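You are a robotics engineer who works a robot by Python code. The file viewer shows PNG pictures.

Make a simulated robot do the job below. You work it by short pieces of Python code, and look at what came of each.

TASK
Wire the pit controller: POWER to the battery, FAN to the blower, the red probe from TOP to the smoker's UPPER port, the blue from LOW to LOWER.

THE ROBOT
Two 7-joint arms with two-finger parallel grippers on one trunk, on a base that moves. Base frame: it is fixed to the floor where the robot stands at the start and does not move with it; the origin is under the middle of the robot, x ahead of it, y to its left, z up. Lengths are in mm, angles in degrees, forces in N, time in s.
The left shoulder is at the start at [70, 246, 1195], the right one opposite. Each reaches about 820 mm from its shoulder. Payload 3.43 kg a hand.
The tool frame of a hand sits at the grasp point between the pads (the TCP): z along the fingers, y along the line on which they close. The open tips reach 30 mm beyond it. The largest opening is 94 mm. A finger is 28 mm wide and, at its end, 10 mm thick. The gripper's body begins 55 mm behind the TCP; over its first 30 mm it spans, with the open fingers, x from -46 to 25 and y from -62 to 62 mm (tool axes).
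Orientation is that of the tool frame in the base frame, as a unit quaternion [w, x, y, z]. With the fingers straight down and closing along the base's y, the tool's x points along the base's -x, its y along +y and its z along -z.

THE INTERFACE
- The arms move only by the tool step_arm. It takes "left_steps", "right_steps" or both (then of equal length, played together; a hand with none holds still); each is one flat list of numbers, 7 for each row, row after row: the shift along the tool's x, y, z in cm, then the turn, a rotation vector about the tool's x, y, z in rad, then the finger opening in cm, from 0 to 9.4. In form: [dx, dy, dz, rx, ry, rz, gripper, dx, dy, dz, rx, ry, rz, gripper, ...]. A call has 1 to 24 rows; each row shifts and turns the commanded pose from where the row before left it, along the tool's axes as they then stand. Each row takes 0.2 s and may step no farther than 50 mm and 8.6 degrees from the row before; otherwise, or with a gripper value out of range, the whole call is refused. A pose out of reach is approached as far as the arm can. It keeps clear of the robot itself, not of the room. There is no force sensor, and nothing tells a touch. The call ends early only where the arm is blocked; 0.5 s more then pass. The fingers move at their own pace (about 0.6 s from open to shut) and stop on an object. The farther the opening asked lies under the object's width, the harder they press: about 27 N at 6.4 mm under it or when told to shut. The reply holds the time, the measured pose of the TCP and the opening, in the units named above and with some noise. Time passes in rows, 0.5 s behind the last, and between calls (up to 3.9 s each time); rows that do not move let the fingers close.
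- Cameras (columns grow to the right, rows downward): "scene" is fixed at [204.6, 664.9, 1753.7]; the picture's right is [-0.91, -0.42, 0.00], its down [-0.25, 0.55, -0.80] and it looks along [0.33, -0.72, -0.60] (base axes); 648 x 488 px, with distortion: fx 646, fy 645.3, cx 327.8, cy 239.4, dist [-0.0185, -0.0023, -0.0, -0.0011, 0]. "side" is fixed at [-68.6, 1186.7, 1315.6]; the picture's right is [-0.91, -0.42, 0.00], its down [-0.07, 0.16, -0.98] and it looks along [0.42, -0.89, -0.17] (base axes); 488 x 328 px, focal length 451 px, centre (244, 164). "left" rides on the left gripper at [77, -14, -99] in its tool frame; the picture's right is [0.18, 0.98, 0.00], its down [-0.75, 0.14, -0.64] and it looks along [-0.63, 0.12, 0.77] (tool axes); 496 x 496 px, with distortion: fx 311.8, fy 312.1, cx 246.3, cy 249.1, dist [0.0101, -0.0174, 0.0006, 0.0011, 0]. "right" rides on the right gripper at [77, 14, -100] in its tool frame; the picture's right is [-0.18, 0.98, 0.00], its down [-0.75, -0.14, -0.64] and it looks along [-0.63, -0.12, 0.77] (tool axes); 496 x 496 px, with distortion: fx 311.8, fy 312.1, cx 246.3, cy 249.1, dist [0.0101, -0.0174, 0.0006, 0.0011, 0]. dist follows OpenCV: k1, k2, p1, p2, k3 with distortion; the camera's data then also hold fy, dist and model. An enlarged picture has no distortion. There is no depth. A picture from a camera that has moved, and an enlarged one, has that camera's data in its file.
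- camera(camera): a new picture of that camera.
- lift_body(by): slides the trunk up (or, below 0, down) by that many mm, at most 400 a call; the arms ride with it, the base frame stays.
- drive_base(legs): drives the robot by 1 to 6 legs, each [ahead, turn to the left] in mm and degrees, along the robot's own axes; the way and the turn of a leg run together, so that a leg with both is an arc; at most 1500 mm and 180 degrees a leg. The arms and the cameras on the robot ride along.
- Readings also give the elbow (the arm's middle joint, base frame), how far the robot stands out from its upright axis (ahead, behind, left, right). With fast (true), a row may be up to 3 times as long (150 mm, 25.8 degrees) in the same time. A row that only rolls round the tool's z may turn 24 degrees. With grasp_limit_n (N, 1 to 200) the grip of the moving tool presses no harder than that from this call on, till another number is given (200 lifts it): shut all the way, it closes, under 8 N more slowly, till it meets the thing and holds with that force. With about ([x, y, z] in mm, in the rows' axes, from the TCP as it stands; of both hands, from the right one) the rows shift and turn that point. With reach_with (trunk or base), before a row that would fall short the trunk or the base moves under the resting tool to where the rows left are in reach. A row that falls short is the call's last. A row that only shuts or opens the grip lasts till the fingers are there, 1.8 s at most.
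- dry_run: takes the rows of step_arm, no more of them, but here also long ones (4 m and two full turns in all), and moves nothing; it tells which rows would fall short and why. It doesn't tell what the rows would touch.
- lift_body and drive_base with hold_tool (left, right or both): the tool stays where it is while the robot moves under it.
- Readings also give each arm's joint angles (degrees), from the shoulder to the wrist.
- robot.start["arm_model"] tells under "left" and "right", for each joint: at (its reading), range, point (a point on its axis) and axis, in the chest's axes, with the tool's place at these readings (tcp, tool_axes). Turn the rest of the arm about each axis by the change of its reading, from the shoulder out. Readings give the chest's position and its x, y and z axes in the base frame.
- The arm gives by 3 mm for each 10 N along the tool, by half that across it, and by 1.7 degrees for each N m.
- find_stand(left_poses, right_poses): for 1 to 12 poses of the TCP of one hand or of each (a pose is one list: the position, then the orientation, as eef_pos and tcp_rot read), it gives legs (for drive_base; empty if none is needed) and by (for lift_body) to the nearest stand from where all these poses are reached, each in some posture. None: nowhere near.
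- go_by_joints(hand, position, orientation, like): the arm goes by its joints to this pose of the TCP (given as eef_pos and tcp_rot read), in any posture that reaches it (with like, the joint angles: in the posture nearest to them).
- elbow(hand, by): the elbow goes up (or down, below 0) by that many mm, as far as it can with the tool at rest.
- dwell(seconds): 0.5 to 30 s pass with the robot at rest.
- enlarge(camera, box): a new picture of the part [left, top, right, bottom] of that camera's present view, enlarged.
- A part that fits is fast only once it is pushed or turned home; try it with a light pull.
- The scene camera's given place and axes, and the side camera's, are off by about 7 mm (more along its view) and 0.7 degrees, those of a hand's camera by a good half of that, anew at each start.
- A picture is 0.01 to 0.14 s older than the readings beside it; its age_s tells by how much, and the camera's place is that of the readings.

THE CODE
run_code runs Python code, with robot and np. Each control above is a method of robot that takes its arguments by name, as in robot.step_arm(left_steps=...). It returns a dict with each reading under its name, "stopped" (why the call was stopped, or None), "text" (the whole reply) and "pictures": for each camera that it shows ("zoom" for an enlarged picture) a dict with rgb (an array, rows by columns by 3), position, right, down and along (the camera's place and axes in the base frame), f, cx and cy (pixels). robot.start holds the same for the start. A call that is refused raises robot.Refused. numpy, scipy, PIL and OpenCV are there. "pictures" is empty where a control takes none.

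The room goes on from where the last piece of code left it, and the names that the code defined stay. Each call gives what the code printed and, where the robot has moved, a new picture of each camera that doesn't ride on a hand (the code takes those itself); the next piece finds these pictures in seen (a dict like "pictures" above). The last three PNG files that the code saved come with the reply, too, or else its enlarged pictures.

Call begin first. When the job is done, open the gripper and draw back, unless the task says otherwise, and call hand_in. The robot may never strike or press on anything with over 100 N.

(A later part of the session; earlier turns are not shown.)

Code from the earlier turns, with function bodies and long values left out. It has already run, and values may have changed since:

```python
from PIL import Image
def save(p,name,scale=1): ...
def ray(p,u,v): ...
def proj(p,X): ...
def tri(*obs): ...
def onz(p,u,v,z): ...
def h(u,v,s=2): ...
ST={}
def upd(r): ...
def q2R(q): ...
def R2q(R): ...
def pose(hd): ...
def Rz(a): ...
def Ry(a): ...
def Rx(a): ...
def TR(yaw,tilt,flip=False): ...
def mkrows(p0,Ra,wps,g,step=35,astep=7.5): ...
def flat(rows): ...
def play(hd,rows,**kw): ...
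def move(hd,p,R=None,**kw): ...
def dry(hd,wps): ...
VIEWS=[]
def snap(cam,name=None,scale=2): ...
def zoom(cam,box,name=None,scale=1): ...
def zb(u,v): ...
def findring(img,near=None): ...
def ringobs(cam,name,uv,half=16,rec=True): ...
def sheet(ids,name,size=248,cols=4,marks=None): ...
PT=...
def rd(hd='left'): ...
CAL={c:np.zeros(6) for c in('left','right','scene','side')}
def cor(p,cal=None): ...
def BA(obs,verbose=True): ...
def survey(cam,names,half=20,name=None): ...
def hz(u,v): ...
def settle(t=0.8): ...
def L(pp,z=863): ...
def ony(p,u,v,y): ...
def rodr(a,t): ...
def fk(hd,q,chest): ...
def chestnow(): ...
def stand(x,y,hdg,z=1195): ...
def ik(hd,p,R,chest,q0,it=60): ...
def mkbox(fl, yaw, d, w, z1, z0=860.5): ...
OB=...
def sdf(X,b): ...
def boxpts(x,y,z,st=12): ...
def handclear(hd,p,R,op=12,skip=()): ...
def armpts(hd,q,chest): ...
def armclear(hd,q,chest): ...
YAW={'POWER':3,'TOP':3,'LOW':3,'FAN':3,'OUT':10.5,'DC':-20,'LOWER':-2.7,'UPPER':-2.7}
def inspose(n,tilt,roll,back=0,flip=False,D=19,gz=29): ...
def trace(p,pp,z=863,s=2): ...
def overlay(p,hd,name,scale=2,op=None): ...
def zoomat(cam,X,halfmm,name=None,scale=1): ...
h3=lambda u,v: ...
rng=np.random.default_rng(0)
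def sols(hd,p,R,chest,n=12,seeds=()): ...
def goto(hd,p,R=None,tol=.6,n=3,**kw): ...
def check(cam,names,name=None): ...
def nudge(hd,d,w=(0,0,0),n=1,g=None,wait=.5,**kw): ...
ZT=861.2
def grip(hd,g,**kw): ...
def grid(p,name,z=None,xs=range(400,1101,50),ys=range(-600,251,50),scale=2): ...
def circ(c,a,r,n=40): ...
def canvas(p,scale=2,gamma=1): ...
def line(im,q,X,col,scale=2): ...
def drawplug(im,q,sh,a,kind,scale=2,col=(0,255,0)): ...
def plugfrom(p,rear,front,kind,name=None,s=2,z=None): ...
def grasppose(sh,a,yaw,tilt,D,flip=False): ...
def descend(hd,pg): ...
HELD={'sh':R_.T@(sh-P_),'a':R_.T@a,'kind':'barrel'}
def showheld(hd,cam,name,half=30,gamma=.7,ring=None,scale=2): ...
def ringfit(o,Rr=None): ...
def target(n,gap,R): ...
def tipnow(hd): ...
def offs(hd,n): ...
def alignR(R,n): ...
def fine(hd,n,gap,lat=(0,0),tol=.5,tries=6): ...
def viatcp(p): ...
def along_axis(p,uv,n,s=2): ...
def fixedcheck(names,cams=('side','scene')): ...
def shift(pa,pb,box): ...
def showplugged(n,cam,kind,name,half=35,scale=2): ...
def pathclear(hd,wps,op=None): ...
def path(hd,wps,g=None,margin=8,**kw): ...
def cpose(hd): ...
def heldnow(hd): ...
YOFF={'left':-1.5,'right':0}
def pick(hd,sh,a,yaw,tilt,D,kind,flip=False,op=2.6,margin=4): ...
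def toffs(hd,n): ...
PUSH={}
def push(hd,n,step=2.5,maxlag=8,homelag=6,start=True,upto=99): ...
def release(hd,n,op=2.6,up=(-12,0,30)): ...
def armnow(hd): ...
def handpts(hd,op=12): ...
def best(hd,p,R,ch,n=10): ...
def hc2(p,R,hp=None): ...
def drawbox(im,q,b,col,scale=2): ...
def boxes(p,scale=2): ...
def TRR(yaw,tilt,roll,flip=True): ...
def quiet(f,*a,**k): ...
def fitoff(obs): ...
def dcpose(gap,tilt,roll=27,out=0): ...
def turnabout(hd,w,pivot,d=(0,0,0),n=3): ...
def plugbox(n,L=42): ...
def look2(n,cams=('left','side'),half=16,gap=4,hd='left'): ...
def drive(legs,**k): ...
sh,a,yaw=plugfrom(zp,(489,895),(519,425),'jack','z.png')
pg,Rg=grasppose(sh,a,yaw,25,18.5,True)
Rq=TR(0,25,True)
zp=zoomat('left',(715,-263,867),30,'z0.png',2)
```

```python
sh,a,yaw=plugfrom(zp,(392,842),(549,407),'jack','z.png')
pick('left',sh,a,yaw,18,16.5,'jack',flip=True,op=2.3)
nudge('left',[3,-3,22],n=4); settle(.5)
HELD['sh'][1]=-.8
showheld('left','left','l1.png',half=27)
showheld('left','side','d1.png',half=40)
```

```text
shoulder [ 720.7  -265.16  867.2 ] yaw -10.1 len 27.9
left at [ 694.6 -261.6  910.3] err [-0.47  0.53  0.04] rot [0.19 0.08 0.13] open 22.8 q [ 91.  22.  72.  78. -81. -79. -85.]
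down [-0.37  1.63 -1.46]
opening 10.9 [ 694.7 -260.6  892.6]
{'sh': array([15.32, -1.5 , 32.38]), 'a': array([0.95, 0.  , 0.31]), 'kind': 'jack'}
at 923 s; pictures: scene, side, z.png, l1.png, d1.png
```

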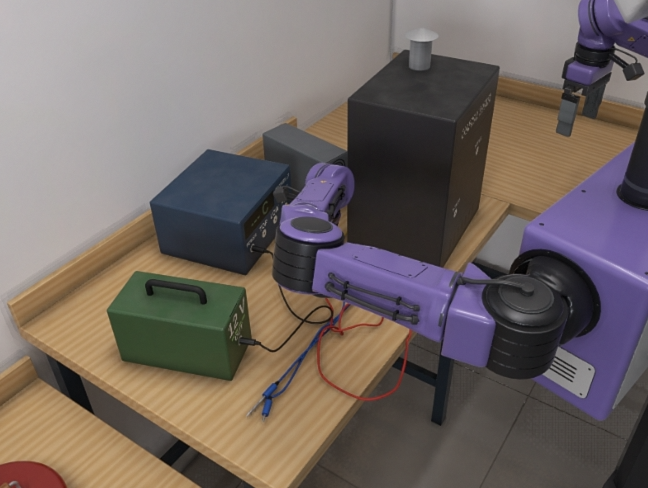

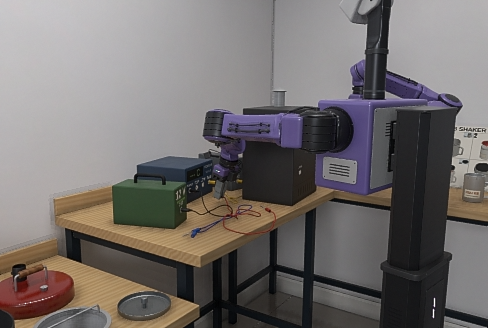

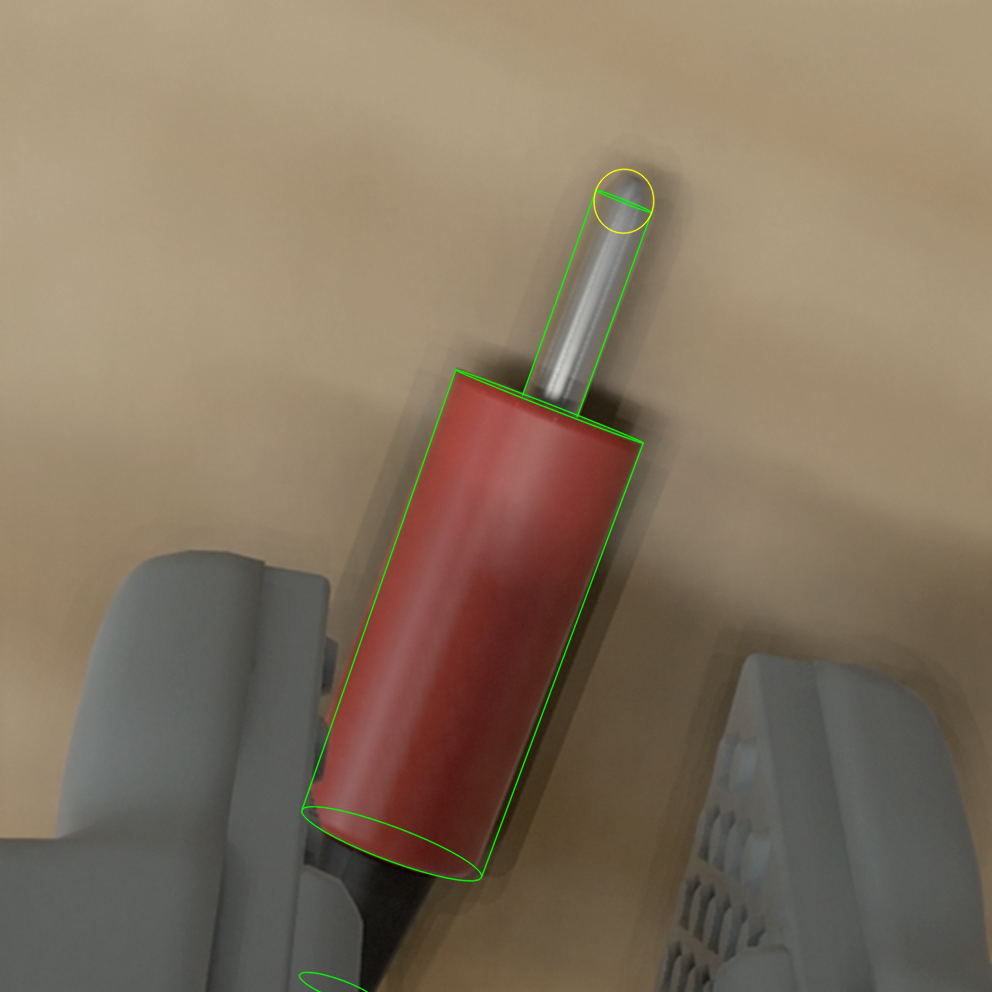

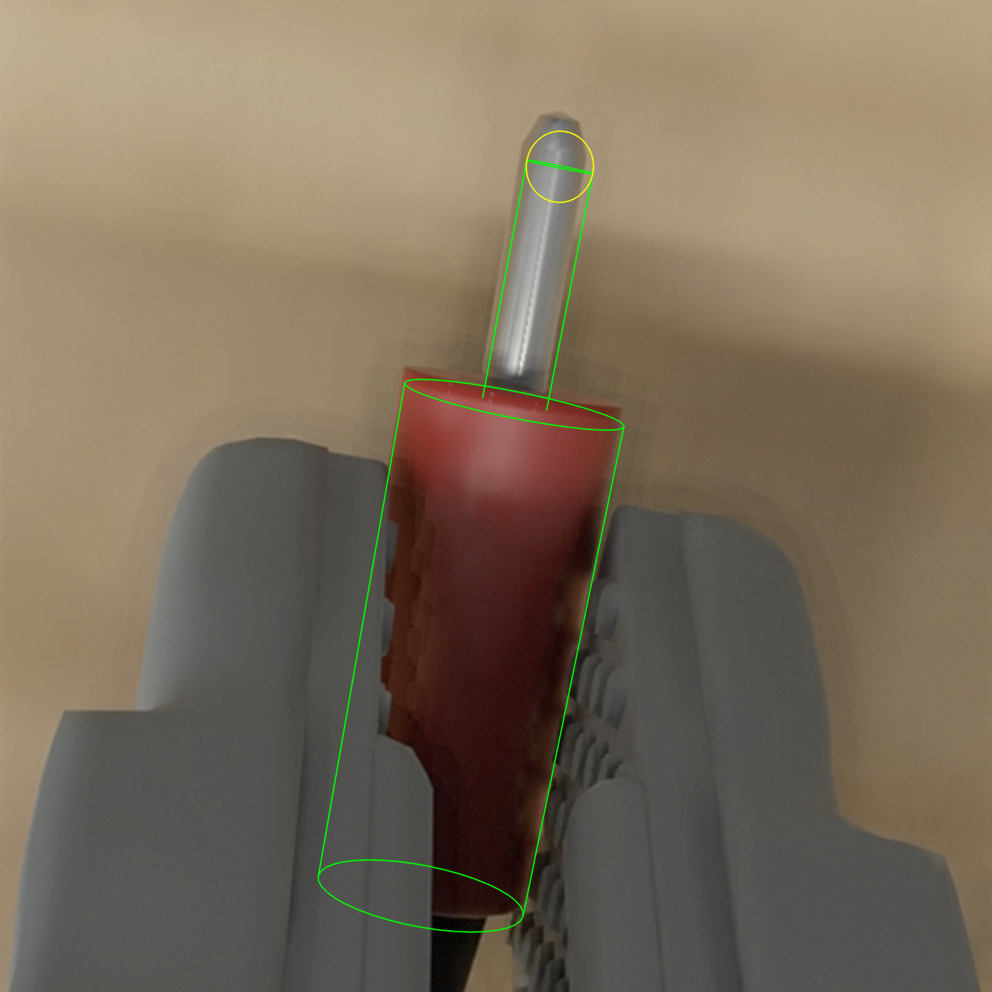

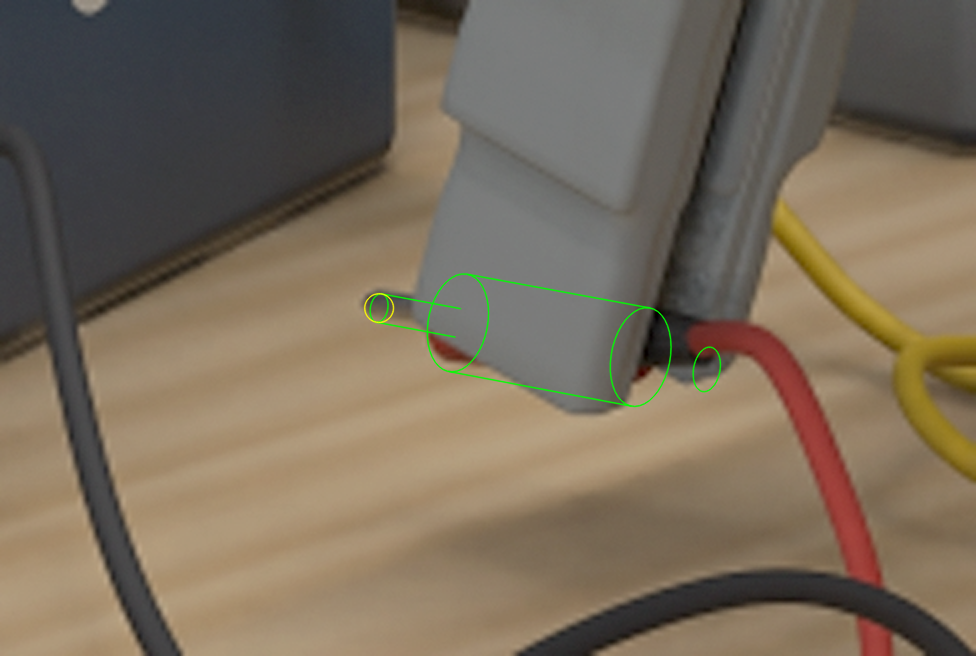

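```python
HELD['sh'][0]+=.7
Ri=alignR(inspose('TOP',18,4,0,True)[1],'TOP')
wps=[(target('TOP',45,Ri)+[0,3,-3],Ri),(target('TOP',25,Ri),Ri)]
print(pathclear('left',wps)); path('left',wps,step=9,astep=4); settle(.8); print(armnow('left'))
zs=showheld('left','side','d1.png',half=40,ring='TOP')
Image.fromarray(canvas(zs,2,.6)).save('d0.png')
zl=zoomat('left',PT['TOP']-28*Rz(3.3)[:,0],40); Image.fromarray(canvas(zl,2,.6)).save('l0.png')
```

```text
{'finger': (29.0, 'table'), 'body': (39.2, 'smoker'), 'neck': (56.9, 'smoker'), 'cam': (47.0, 'ctl'), 'wrist': (42.1, 'smoker')}
left at [ 753.2 -291.4  937.4] err [ 2.62 -0.21 -0.3 ] rot err [-0.28 -0.13  0.33] open 10.9
(45.0, 'smoker')
at 926 s; pictures: scene, side, d1.png, d0.png, l0.png
```

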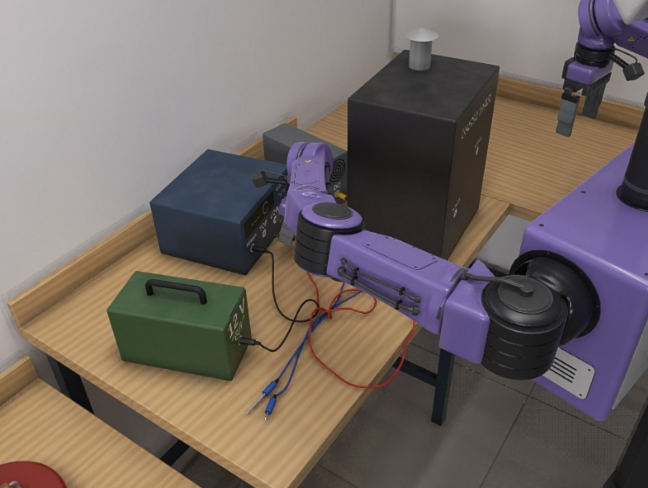

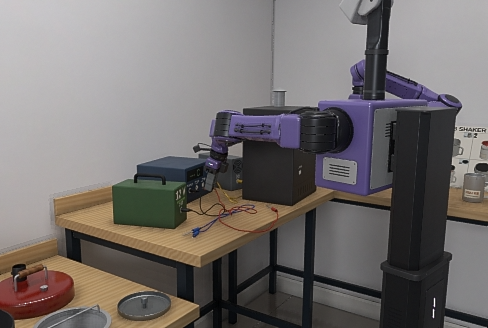

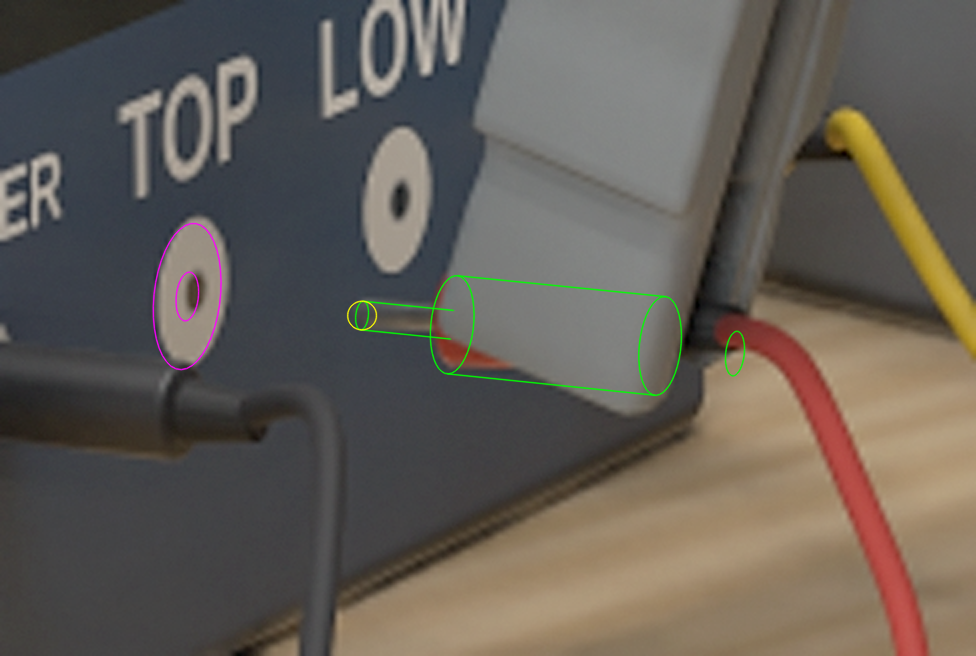

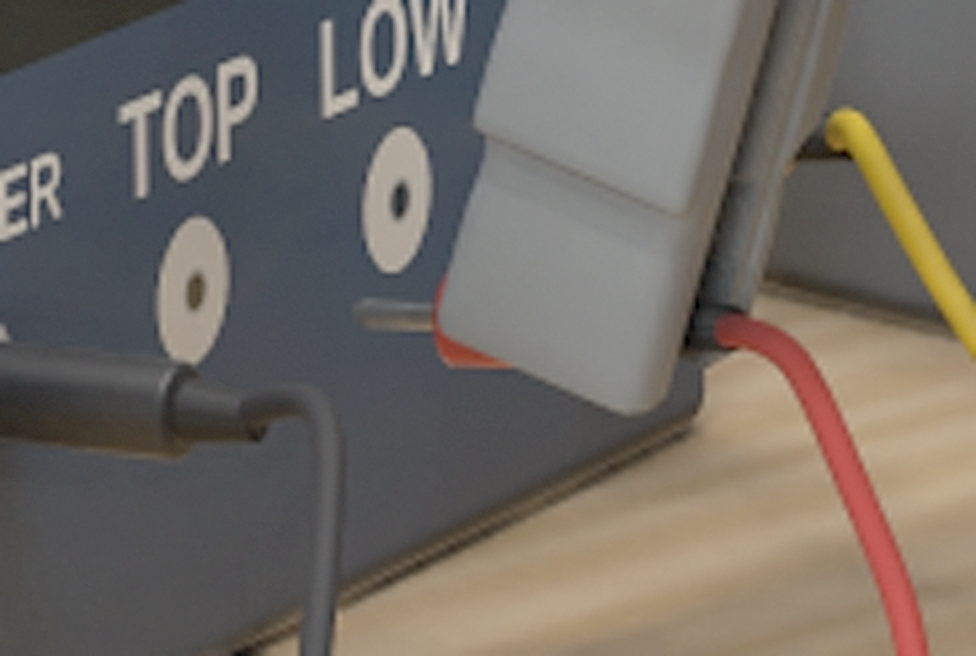

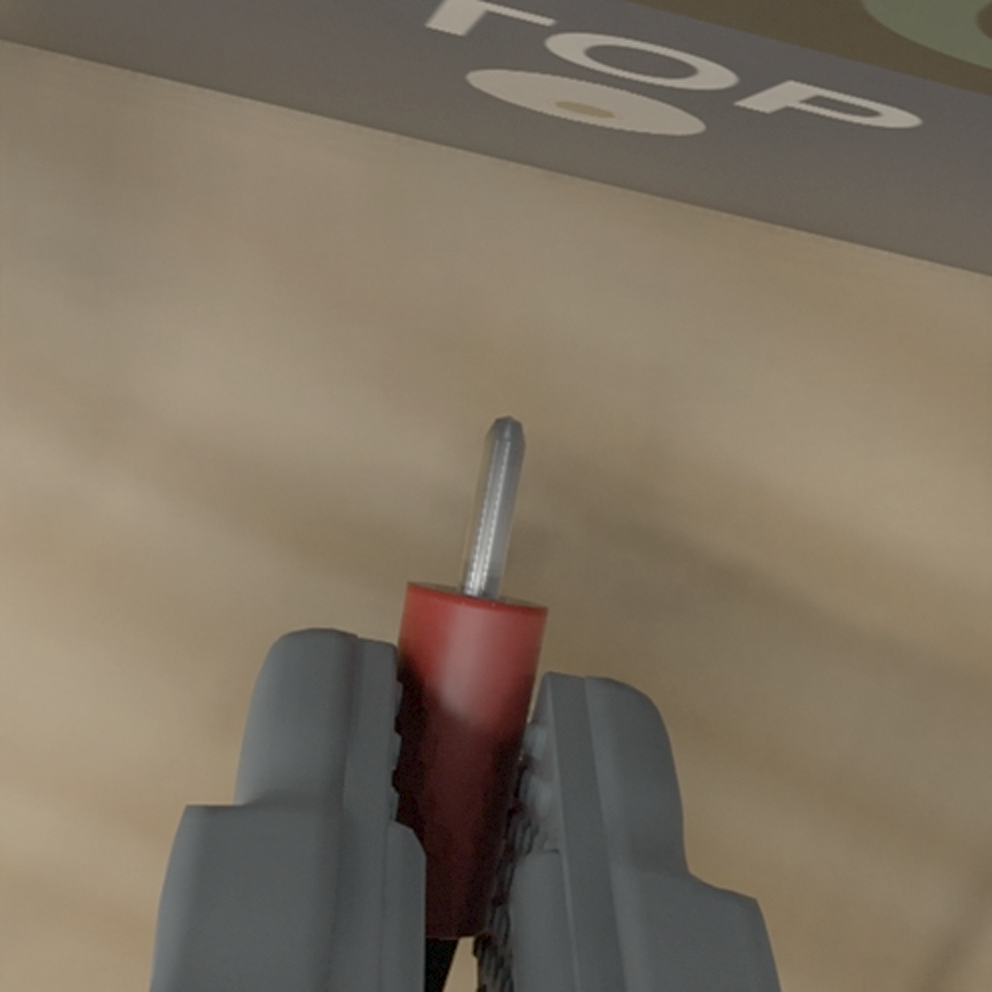

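```python
t_=np.radians(20.9); HELD['a']=np.array([np.cos(t_),0,np.sin(t_)]); HELD['sh'][1]=-.9
Ri=alignR(inspose('TOP',20.9,4,0,True)[1],'TOP'); ar=Rz(YAW['TOP'])
goto('left',target('TOP',12,Ri),Ri,n=1,step=6,astep=2)
nudge('left',ar@[6,0,0],n=2,wait=.8)
print(offs('left','TOP'),toffs('left','TOP'))
look2('TOP',half=16,gap=5)
```

```text
left at [ 761.6 -288.8  935.5] err [-0.63  1.91 -0.84] rot [-0.2  -0.11 -0.11] open 10.9 q [ 91.  12.  73.  56. -78. -77. -84.]
[-6.11 -0.06  1.25] [-7.79  1.41  0.43]
left ring px [525. 332.] tip px [498. 533.] px/mm 31.3
side ring px [452. 324.] tip px [497. 319.] px/mm 8.1
at 930 s; pictures: scene, side, left_z.png, side_z.png
```

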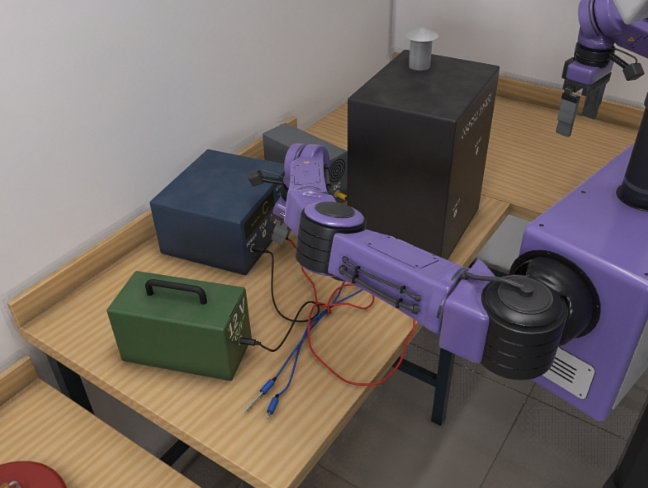

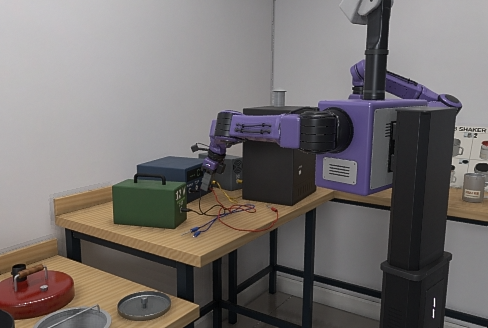

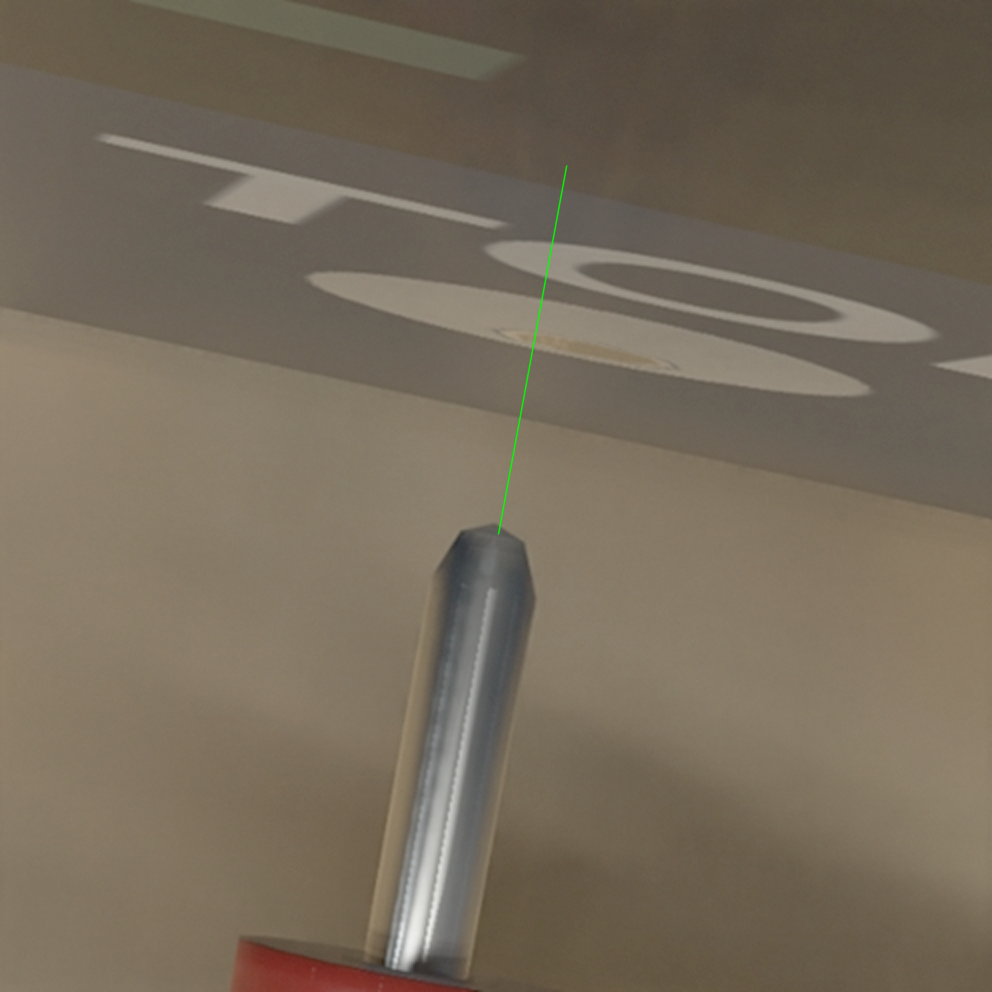

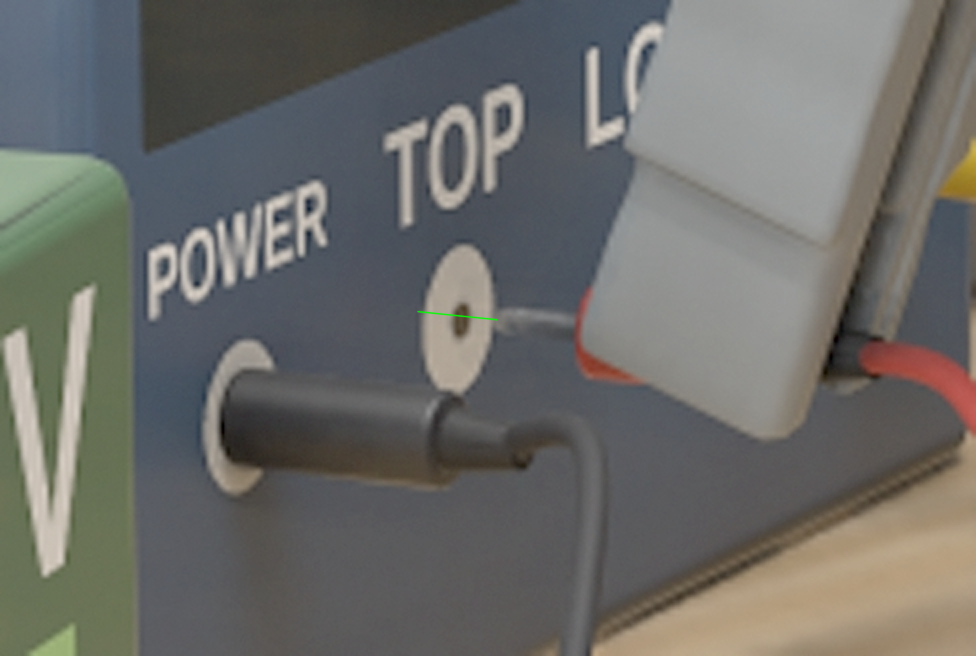

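```python
nudge('left',ar@[3,-1.85,-.6],n=2,wait=.8)
print(offs('left','TOP'),toffs('left','TOP'))
look2('TOP',half=14,gap=3)
```

```text
[-4.11 -1.57 -0.29] [-2.71 -0.89 -0.57]
left ring px [516. 384.] tip px [540. 548.] px/mm 35.7
side ring px [466. 326.] tip px [502. 329.] px/mm 8.1
at 932 s; pictures: scene, side, left_z.png, side_z.png
```

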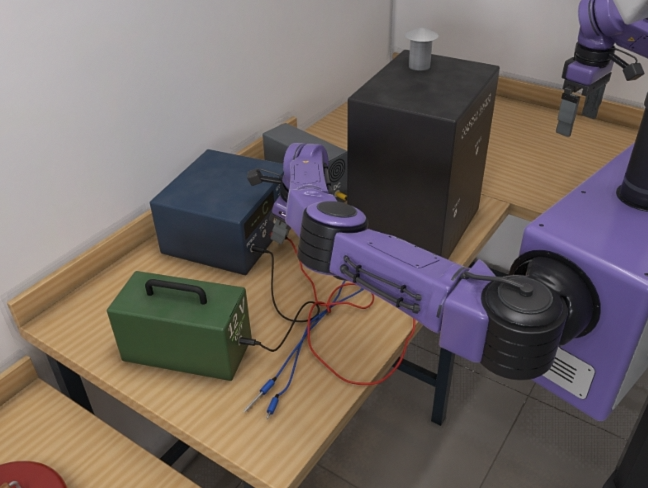

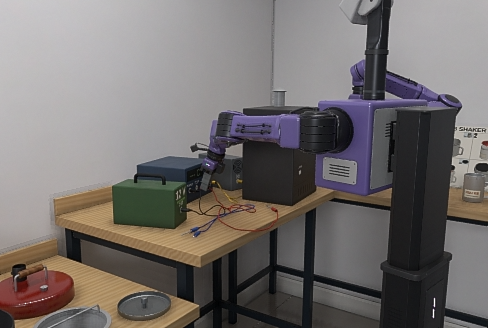

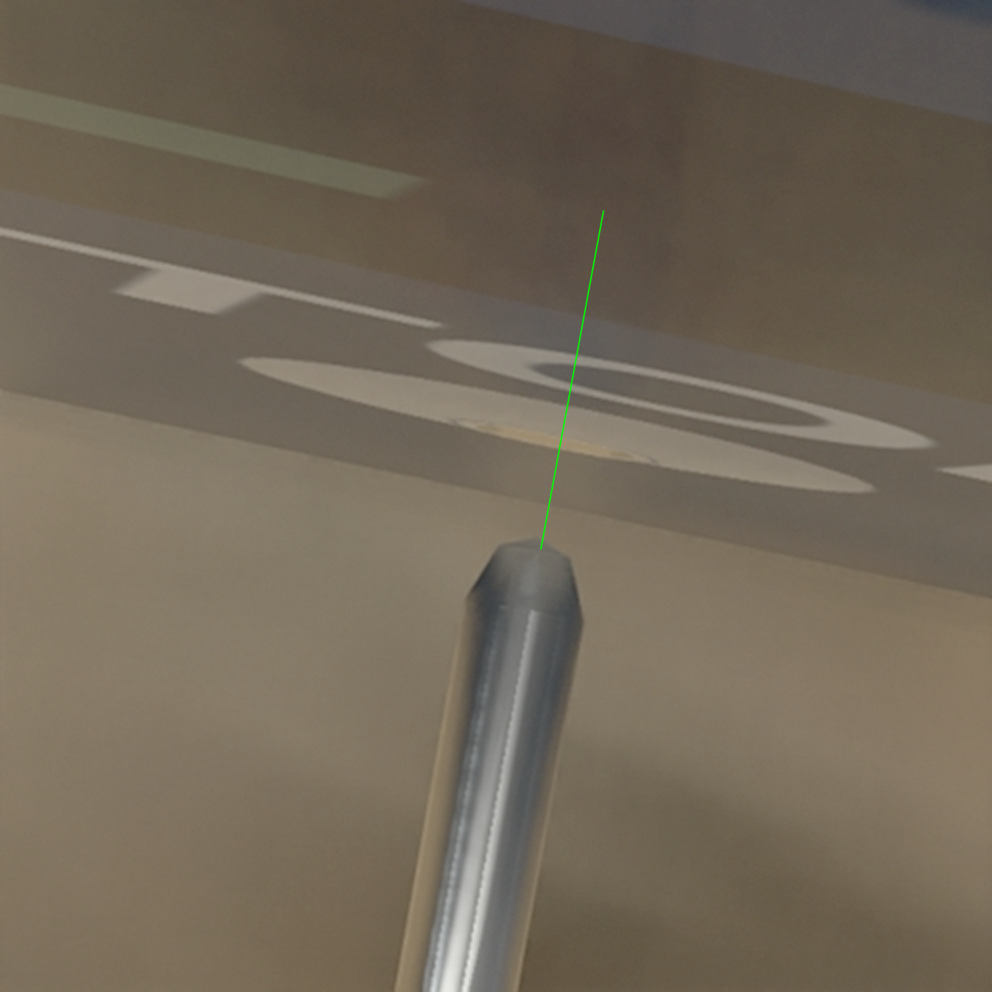

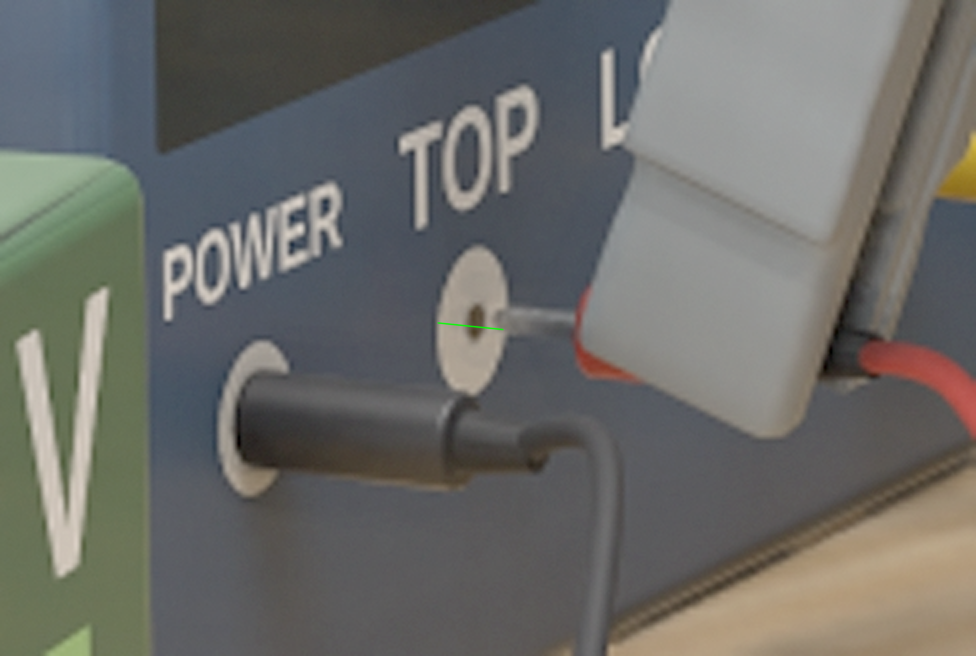

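```python
nudge('left',ar@[0,0,-.7])
push('left','TOP',step=2.2,maxlag=7.5,homelag=5.5)
z=zoomat('side',PT['TOP'],18); Image.fromarray(canvas(z,2,.7)).save('d0.png')
z=zoomat('scene',PT['TOP']-10*ar[:,0],30); Image.fromarray(canvas(z,2,.6)).save('s0.png')
```

```text
cmd -1.2 depth -1.1 lag -0.1 [-0.79 -0.5   0.33] [-1.33 -1.68  0.13] 10.9
cmd 1.0 depth 0.9 lag 0.1 [ 0.33 -0.19 -1.67] [ 1.56 -1.01 -0.05] 10.9
cmd 3.2 depth 3.4 lag -0.1 [ 2.85 -0.81 -0.75] [ 3.88 -2.6  -0.69] 10.9
cmd 5.4 depth 4.0 lag 1.4 [ 4.06  0.19 -1.33] [ 3.94 -1.51 -0.07] 10.9
cmd 7.6 depth 7.3 lag 0.3 [ 6.37  0.35 -1.93] [ 8.29 -2.37 -2.28] 10.9
cmd 9.8 depth 7.6 lag 2.2 [ 7.42 -1.51 -0.21] [ 7.74 -2.01 -0.12] 10.9
cmd 12.0 depth 8.4 lag 3.6 [ 7.95  0.08 -0.9 ] [ 8.86 -2.09 -1.22] 10.9
cmd 14.2 depth 8.9 lag 5.3 [ 8.12  0.47 -0.78] [ 9.76 -2.24 -0.88] 10.9
cmd 16.4 depth 11.4 lag 5.0 [10.98 -0.5  -1.38] [11.88 -3.14 -1.24] 10.9
cmd 18.6 depth 13.2 lag 5.4 [12.2  -1.07 -0.4 ] [14.29 -2.08 -0.68] 10.9
cmd 20.8 depth 13.3 lag 7.6 [12.25 -1.02 -0.44] [14.29 -1.97 -0.58] 10.9
at 945 s; pictures: scene, side, d0.png, s0.png
```

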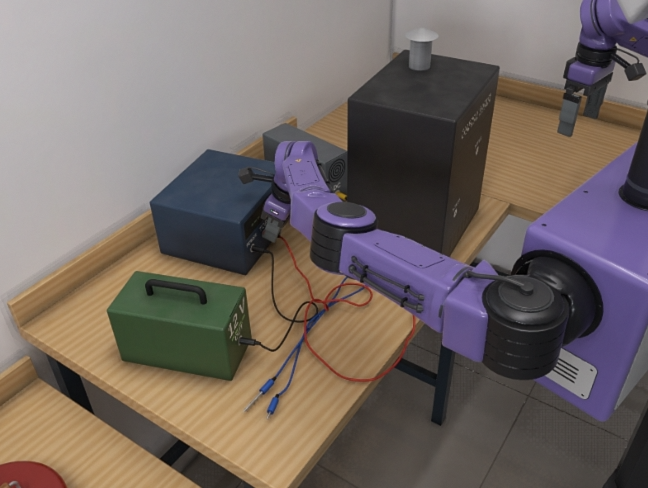

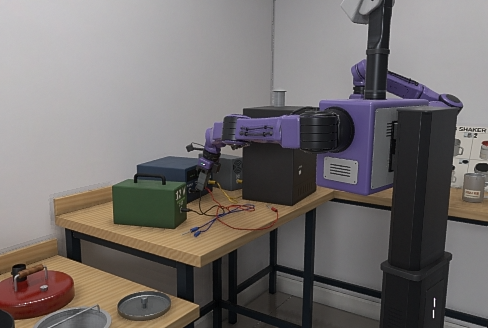

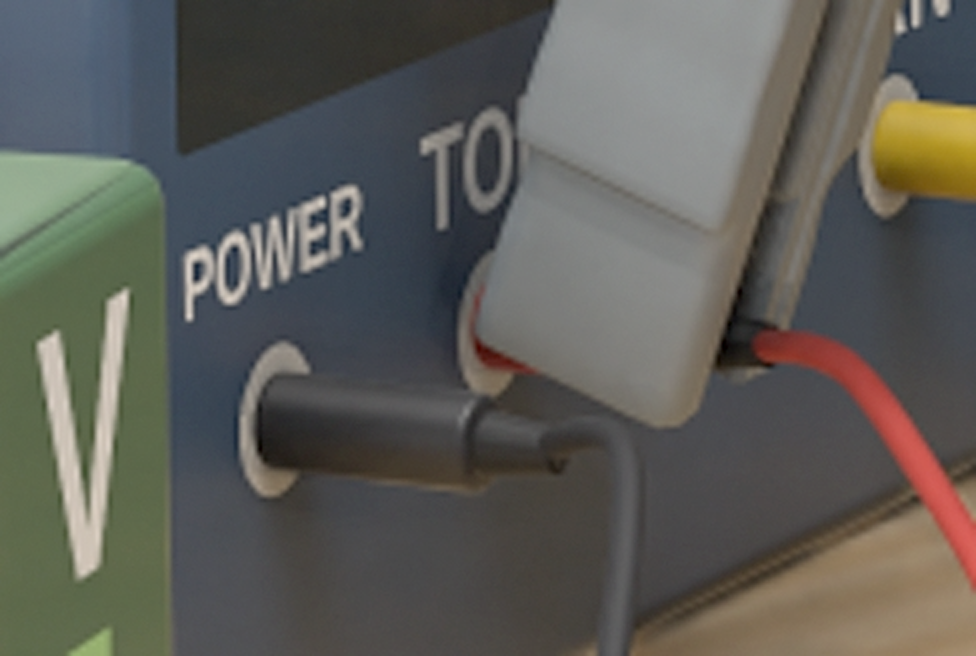

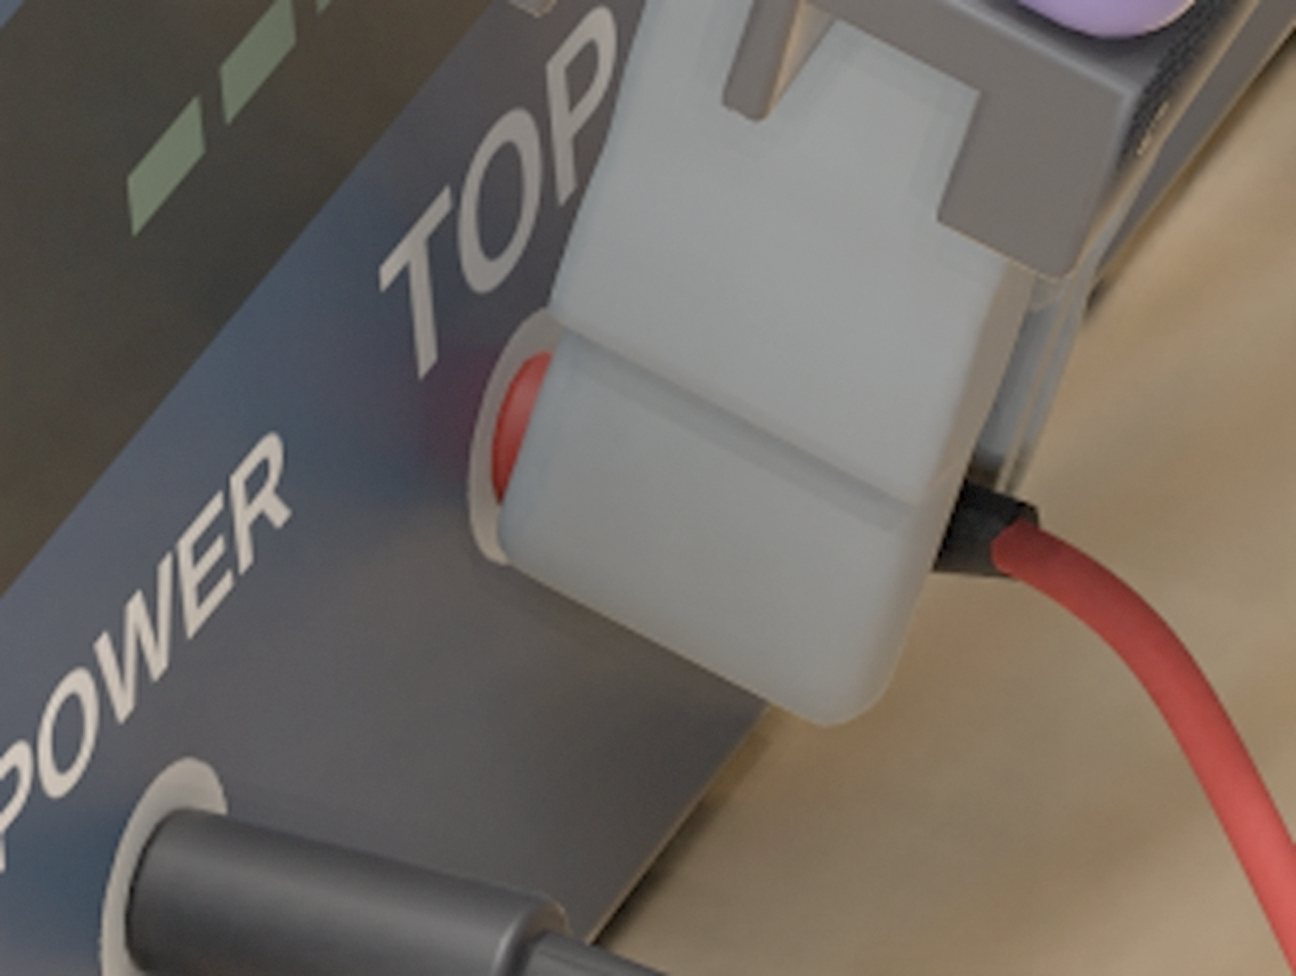

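```python
nudge('left',ar@[-(PUSH['lag']-1.5),0,0],n=2); print(toffs('left','TOP'))
grip('left',2.2)
P_,R_=pose('left')
nudge('left',-R_[:,2]*30,n=4)
move('left',pose('left')[0]-R_[:,2]*40+[-10,0,0],R_,step=10); settle(.6); print(armnow('left'))
showplugged('TOP','left','jack','l1.png',half=30)
OB['plugTOP']=plugbox('TOP')
path('left',[((660,-220,1100),TR(0,10,True)),((570,-120,1180),TR(-10,10,True))],step=25); settle(.8)
snap('left','l.png')
z=zoomat('side',(560,-180,880),190,'d2.png',2)
```

```text
[12.26 -0.95 -0.35]
opening 21.6 [ 788.4 -289.6  935. ]
left at [ 754.5 -287.  1000.3] err [ 0.29 -0.94 -0.97] rot err [0. 0. 0.] open 21.6
(47.7, 'smoker')
left at [ 569.1 -120.5 1178.7] err [-0.9 -0.5 -1.3] rot err [ 0.02 -0.37  0.21] open 21.6
at 955 s; pictures: scene, side, l1.png, l.png, d2.png
```

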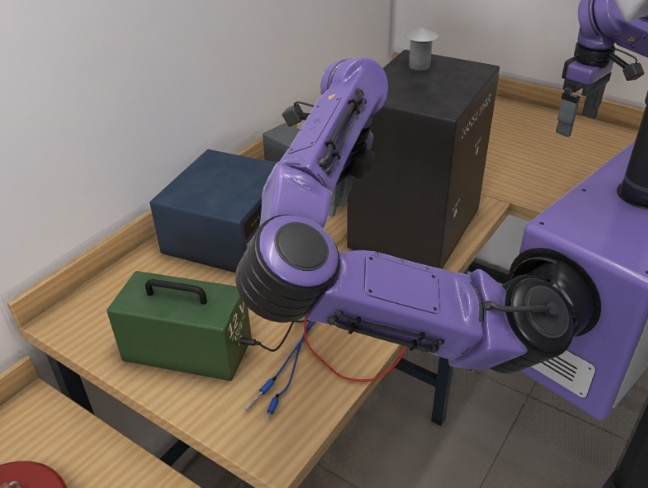

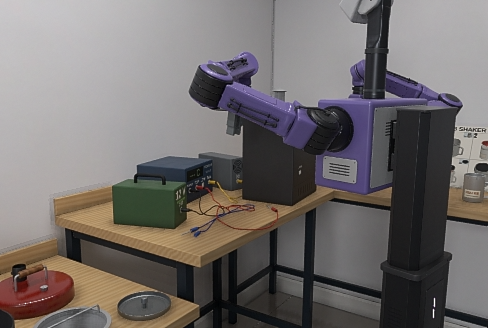

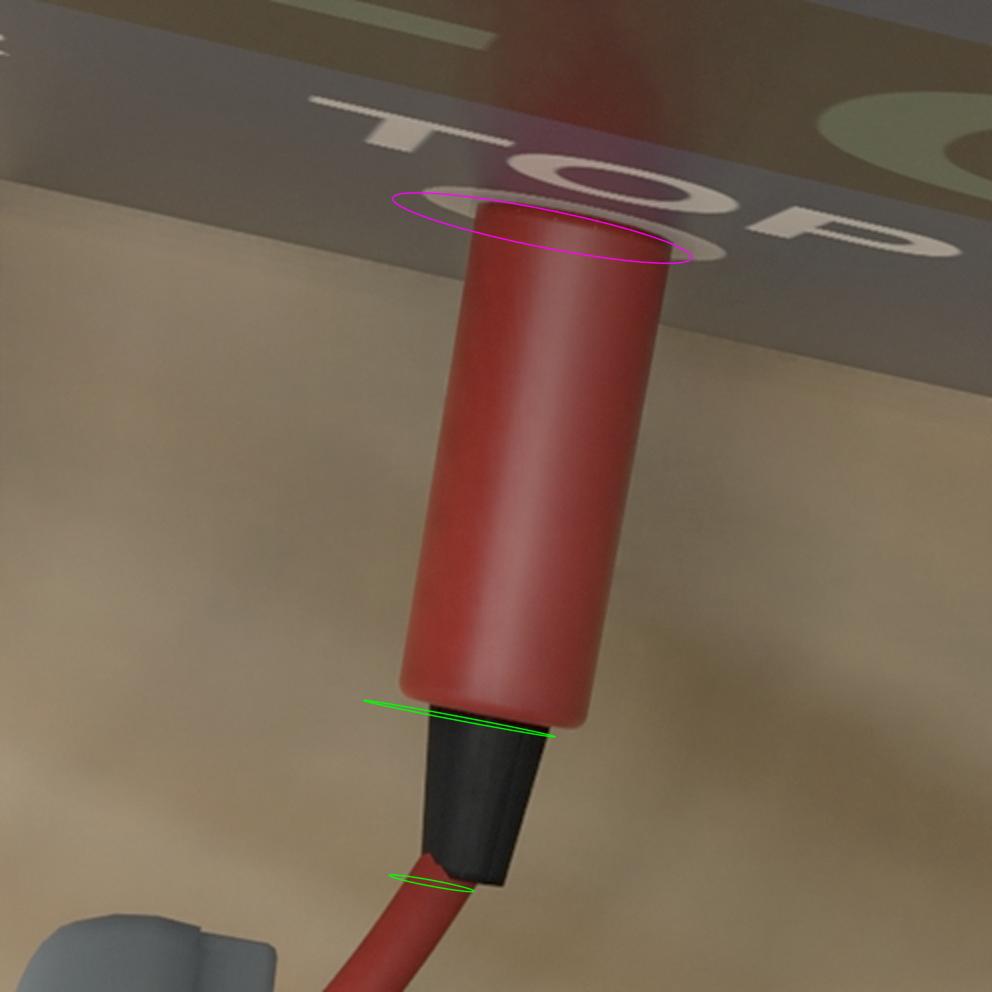

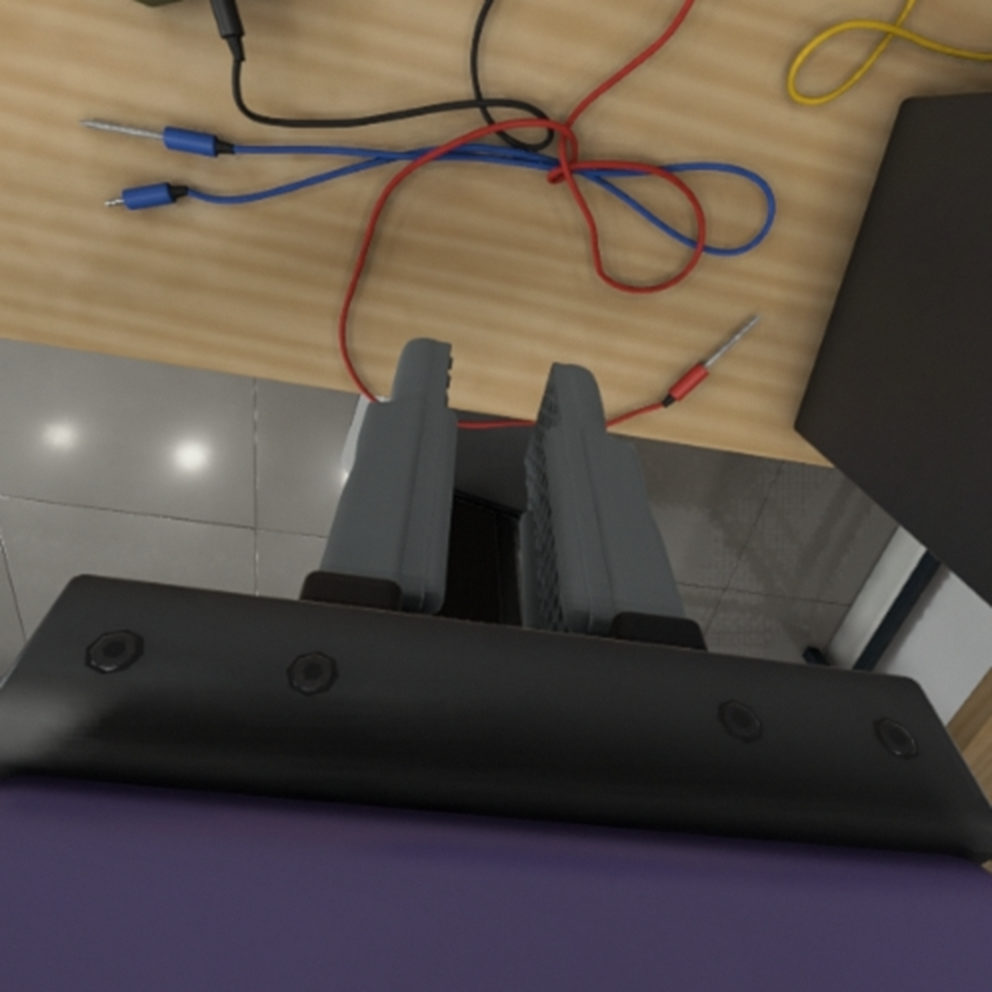

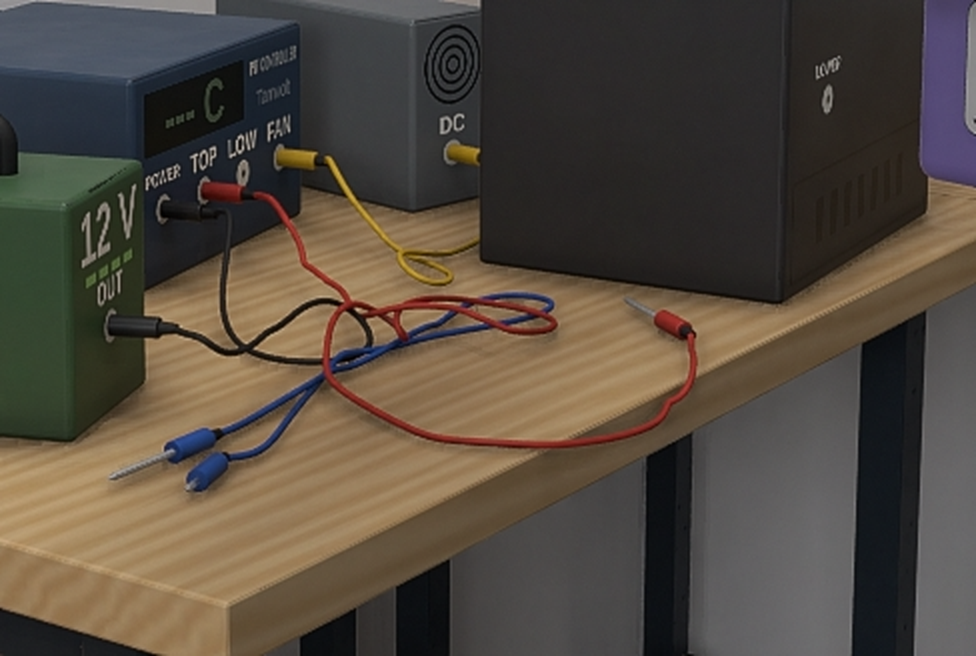

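```python
print(CAL, YOFF)
pl=VIEWS[-2] if VIEWS[-2]['cam']=='left' else snap('left')
pl=snap('left'); q=cor(pl)
A_=onz(q,*h(672,397,2),ZT+6); B_=onz(q,*h(703,369,2),ZT+6); T_=onz(q,*h(759,315,2),ZT+6); print(A_,B_,T_)
a=(T_-A_)/np.linalg.norm(T_-A_); yaw=np.degrees(np.arctan2(a[1],a[0])); print(yaw)
poses=[grasppose(B_,a,yaw,21,18)]+[inspose(n,21,0,b,False,18,28) for n in('UPPER','LOWER') for b in(0,65)]
def bestR(p,R,ch,n=6):
    seeds=[np.array([rng.uniform(70,140),rng.uniform(0,70),rng.uniform(30,110),rng.uniform(60,120),rng.uniform(-70,20),rng.uniform(-130,-60),rng.uniform(40,140)]) for i in range(n)]
    s_=sols('right',p,R,ch,0,seeds); return s_[0] if s_ else None
for stn in [(84,-130,-21),(0,-100,-20),(-20,-100,0),(40,0,0),(-60,-150,-10)]:
    print(stn); 
    for p_,R_ in poses: print('    ',np.round(p_),bestR(p_,R_,stand(*stn)))
```

```text
{'left': array([-0.61,  1.81, -1.28,  0.06,  0.3 , -0.5 ]), 'right': array([-0.79,  1.4 , -1.71, -0.17, -0.08,  0.13]), 'scene': array([-5.69,  4.68,  7.72, -0.11, -0.53,  0.44]), 'side': array([ -0.94,   3.1 , -17.13,  -0.03,   0.26,  -0.43])} {'left': -1.5, 'right': 0}
[ 470.85 -263.61  867.2 ] [ 491.92 -282.32  867.2 ] [ 530.08 -313.61  867.2 ]
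-40.168821841743004
(84, -130, -21)
     [ 470. -264.  894.] (21, (24.5, 'smoker'), [115.0, -2.0, 50.0, 109.0, -78.0, -67.0, 147.0])
     [ 405. -540. 1099.] (15, (44.1, 'smoker'), [77.0, 78.0, 118.0, 129.0, -60.0, -105.0, 65.0])
     [ 340. -536. 1099.] (4, (102.9, 'smoker'), [163.0, 95.0, 36.0, 140.0, -56.0, -106.0, 64.0])
     [ 411. -431. 1008.] (7, (27.6, 'smoker'), [142.0, 48.0, 36.0, 137.0, -80.0, -58.0, 79.0])
     [ 346. -427. 1008.] None
(0, -100, -20)
     [ 470. -264.  894.] (32, (49.9, 'smoker'), [96.0, 9.0, 64.0, 93.0, -83.0, -84.0, 134.0])
     [ 405. -540. 1099.] (34, (44.9, 'smoker'), [97.0, 67.0, 95.0, 110.0, -63.0, -97.0, 56.0])
     [ 340. -536. 1099.] (21, (103.6, 'smoker'), [105.0, 79.0, 88.0, 123.0, -61.0, -97.0, 57.0])
     [ 411. -431. 1008.] (25, (28.1, 'smoker'), [104.0, 56.0, 73.0, 119.0, -79.0, -80.0, 72.0])
     [ 346. -427. 1008.] (11, (92.8, 'smoker'), [107.0, 66.0, 71.0, 133.0, -81.0, -82.0, 76.0])
(-20, -100, 0)
     [ 470. -264.  894.] (28, (31.9, 'smoker'), [109.0, 30.0, 48.0, 110.0, -84.0, -76.0, 144.0])
     [ 405. -540. 1099.] (21, (44.7, 'smoker'), [115.0, 100.0, 82.0, 123.0, -61.0, -105.0, 58.0])
     [ 340. -536. 1099.] (10, (102.3, 'smoker'), [150.0, 118.0, 58.0, 134.0, -52.0, -133.0, 71.0])
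     [ 411. -431. 1008.] (11, (27.9, 'smoker'), [130.0, 90.0, 48.0, 133.0, -81.0, -88.0, 75.0])
     [ 346. -427. 1008.] None
(40, 0, 0)
     [ 470. -264.  894.] (17, (39.7, 'smoker'), [100.0, 62.0, 56.0, 127.0, -97.0, -89.0, 140.0])
     [ 405. -540. 1099.] (27, (46.9, 'smoker'), [111.0, 115.0, 89.0, 117.0, -57.0, -108.0, 40.0])
     [ 340. -536. 1099.] (18, (106.0, 'smoker'), [118.0, 127.0, 89.0, 126.0, -52.0, -119.0, 41.0])
     [ 411. -431. 1008.] (9, (30.1, 'smoker'), [141.0, 124.0, 49.0, 135.0, -77.0, -112.0, 56.0])
     [ 346. -427. 1008.] None
(-60, -150, -10)
     [ 470. -264.  894.] (30, (51.0, 'smoker'), [100.0, 7.0, 57.0, 84.0, -75.0, -78.0, 133.0])
     [ 405. -540. 1099.] (32, (44.3, 'smoker'), [114.0, 70.0, 76.0, 112.0, -63.0, -93.0, 63.0])
     [ 340. -536. 1099.] (19, (102.5, 'smoker'), [103.0, 82.0, 91.0, 125.0, -62.0, -101.0, 68.0])
     [ 411. -431. 1008.] (27, (27.7, 'smoker'), [117.0, 53.0, 58.0, 117.0, -78.0, -73.0, 78.0])
     [ 346. -427. 1008.] (12, (92.4, 'smoker'), [103.0, 66.0, 75.0, 132.0, -81.0, -87.0, 87.0])
at 955 s; pictures: none, as the robot has not moved
```

```python
for stn in [(-30,-70,-24),(-45,-60,-25),(-30,-40,-28)]:
    print(stn,[ (b[0],b[1][0]) if b else None for b in [bestR(p_,R_,stand(*stn),4) for p_,R_ in poses]], best('left',(670,-225,900),TR(30,10,True),stand(*stn),n=3))
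move('left',(590,-60,1200),TR(-10,10,True),step=25)
drive([[0,-6],[-135,0]]); print(pose('right')[0],ST['right_joint angles'])
wps=[((230,-500,1130),TR(-10,8)),((300,-490,1090),TR(-3,15))]
print(pathclear('right',wps)); r=dry('right',wps)
```

```text
(-30, -70, -24) [(30, 67.1), (48, 46.2), (34, 104.6), (37, 30.4), (23, 93.4)] []
(-45, -60, -25) [(25, 73.9), (54, 46.9), (39, 104.7), (43, 30.9), (27, 93.8)] []
(-30, -40, -28) [(30, 75.3), (57, 47.3), (39, 107.2), (44, 30.9), (29, 95.6)] []
left at [ 588.8  -58.2 1200.8] err [-1.2  1.8  0.8] rot err [-0.27  0.24  0.19] open 21.6
drive None [-31.9, -68.8, -26.9] [ 471.2  -49.  1200.8]
[  84.7 -542.7 1171. ] [64.2, 98.7, 147.1, 129.5, -9.4, -143.6, 93.2]
{'finger': (113.9, 'smoker'), 'body': (105.5, 'smoker'), 'neck': (128.4, 'smoker'), 'cam': (204.2, 'smoker'), 'wrist': (140.9, 'smoker')}
every row is in reach
at 959 s; pictures: scene, side
```

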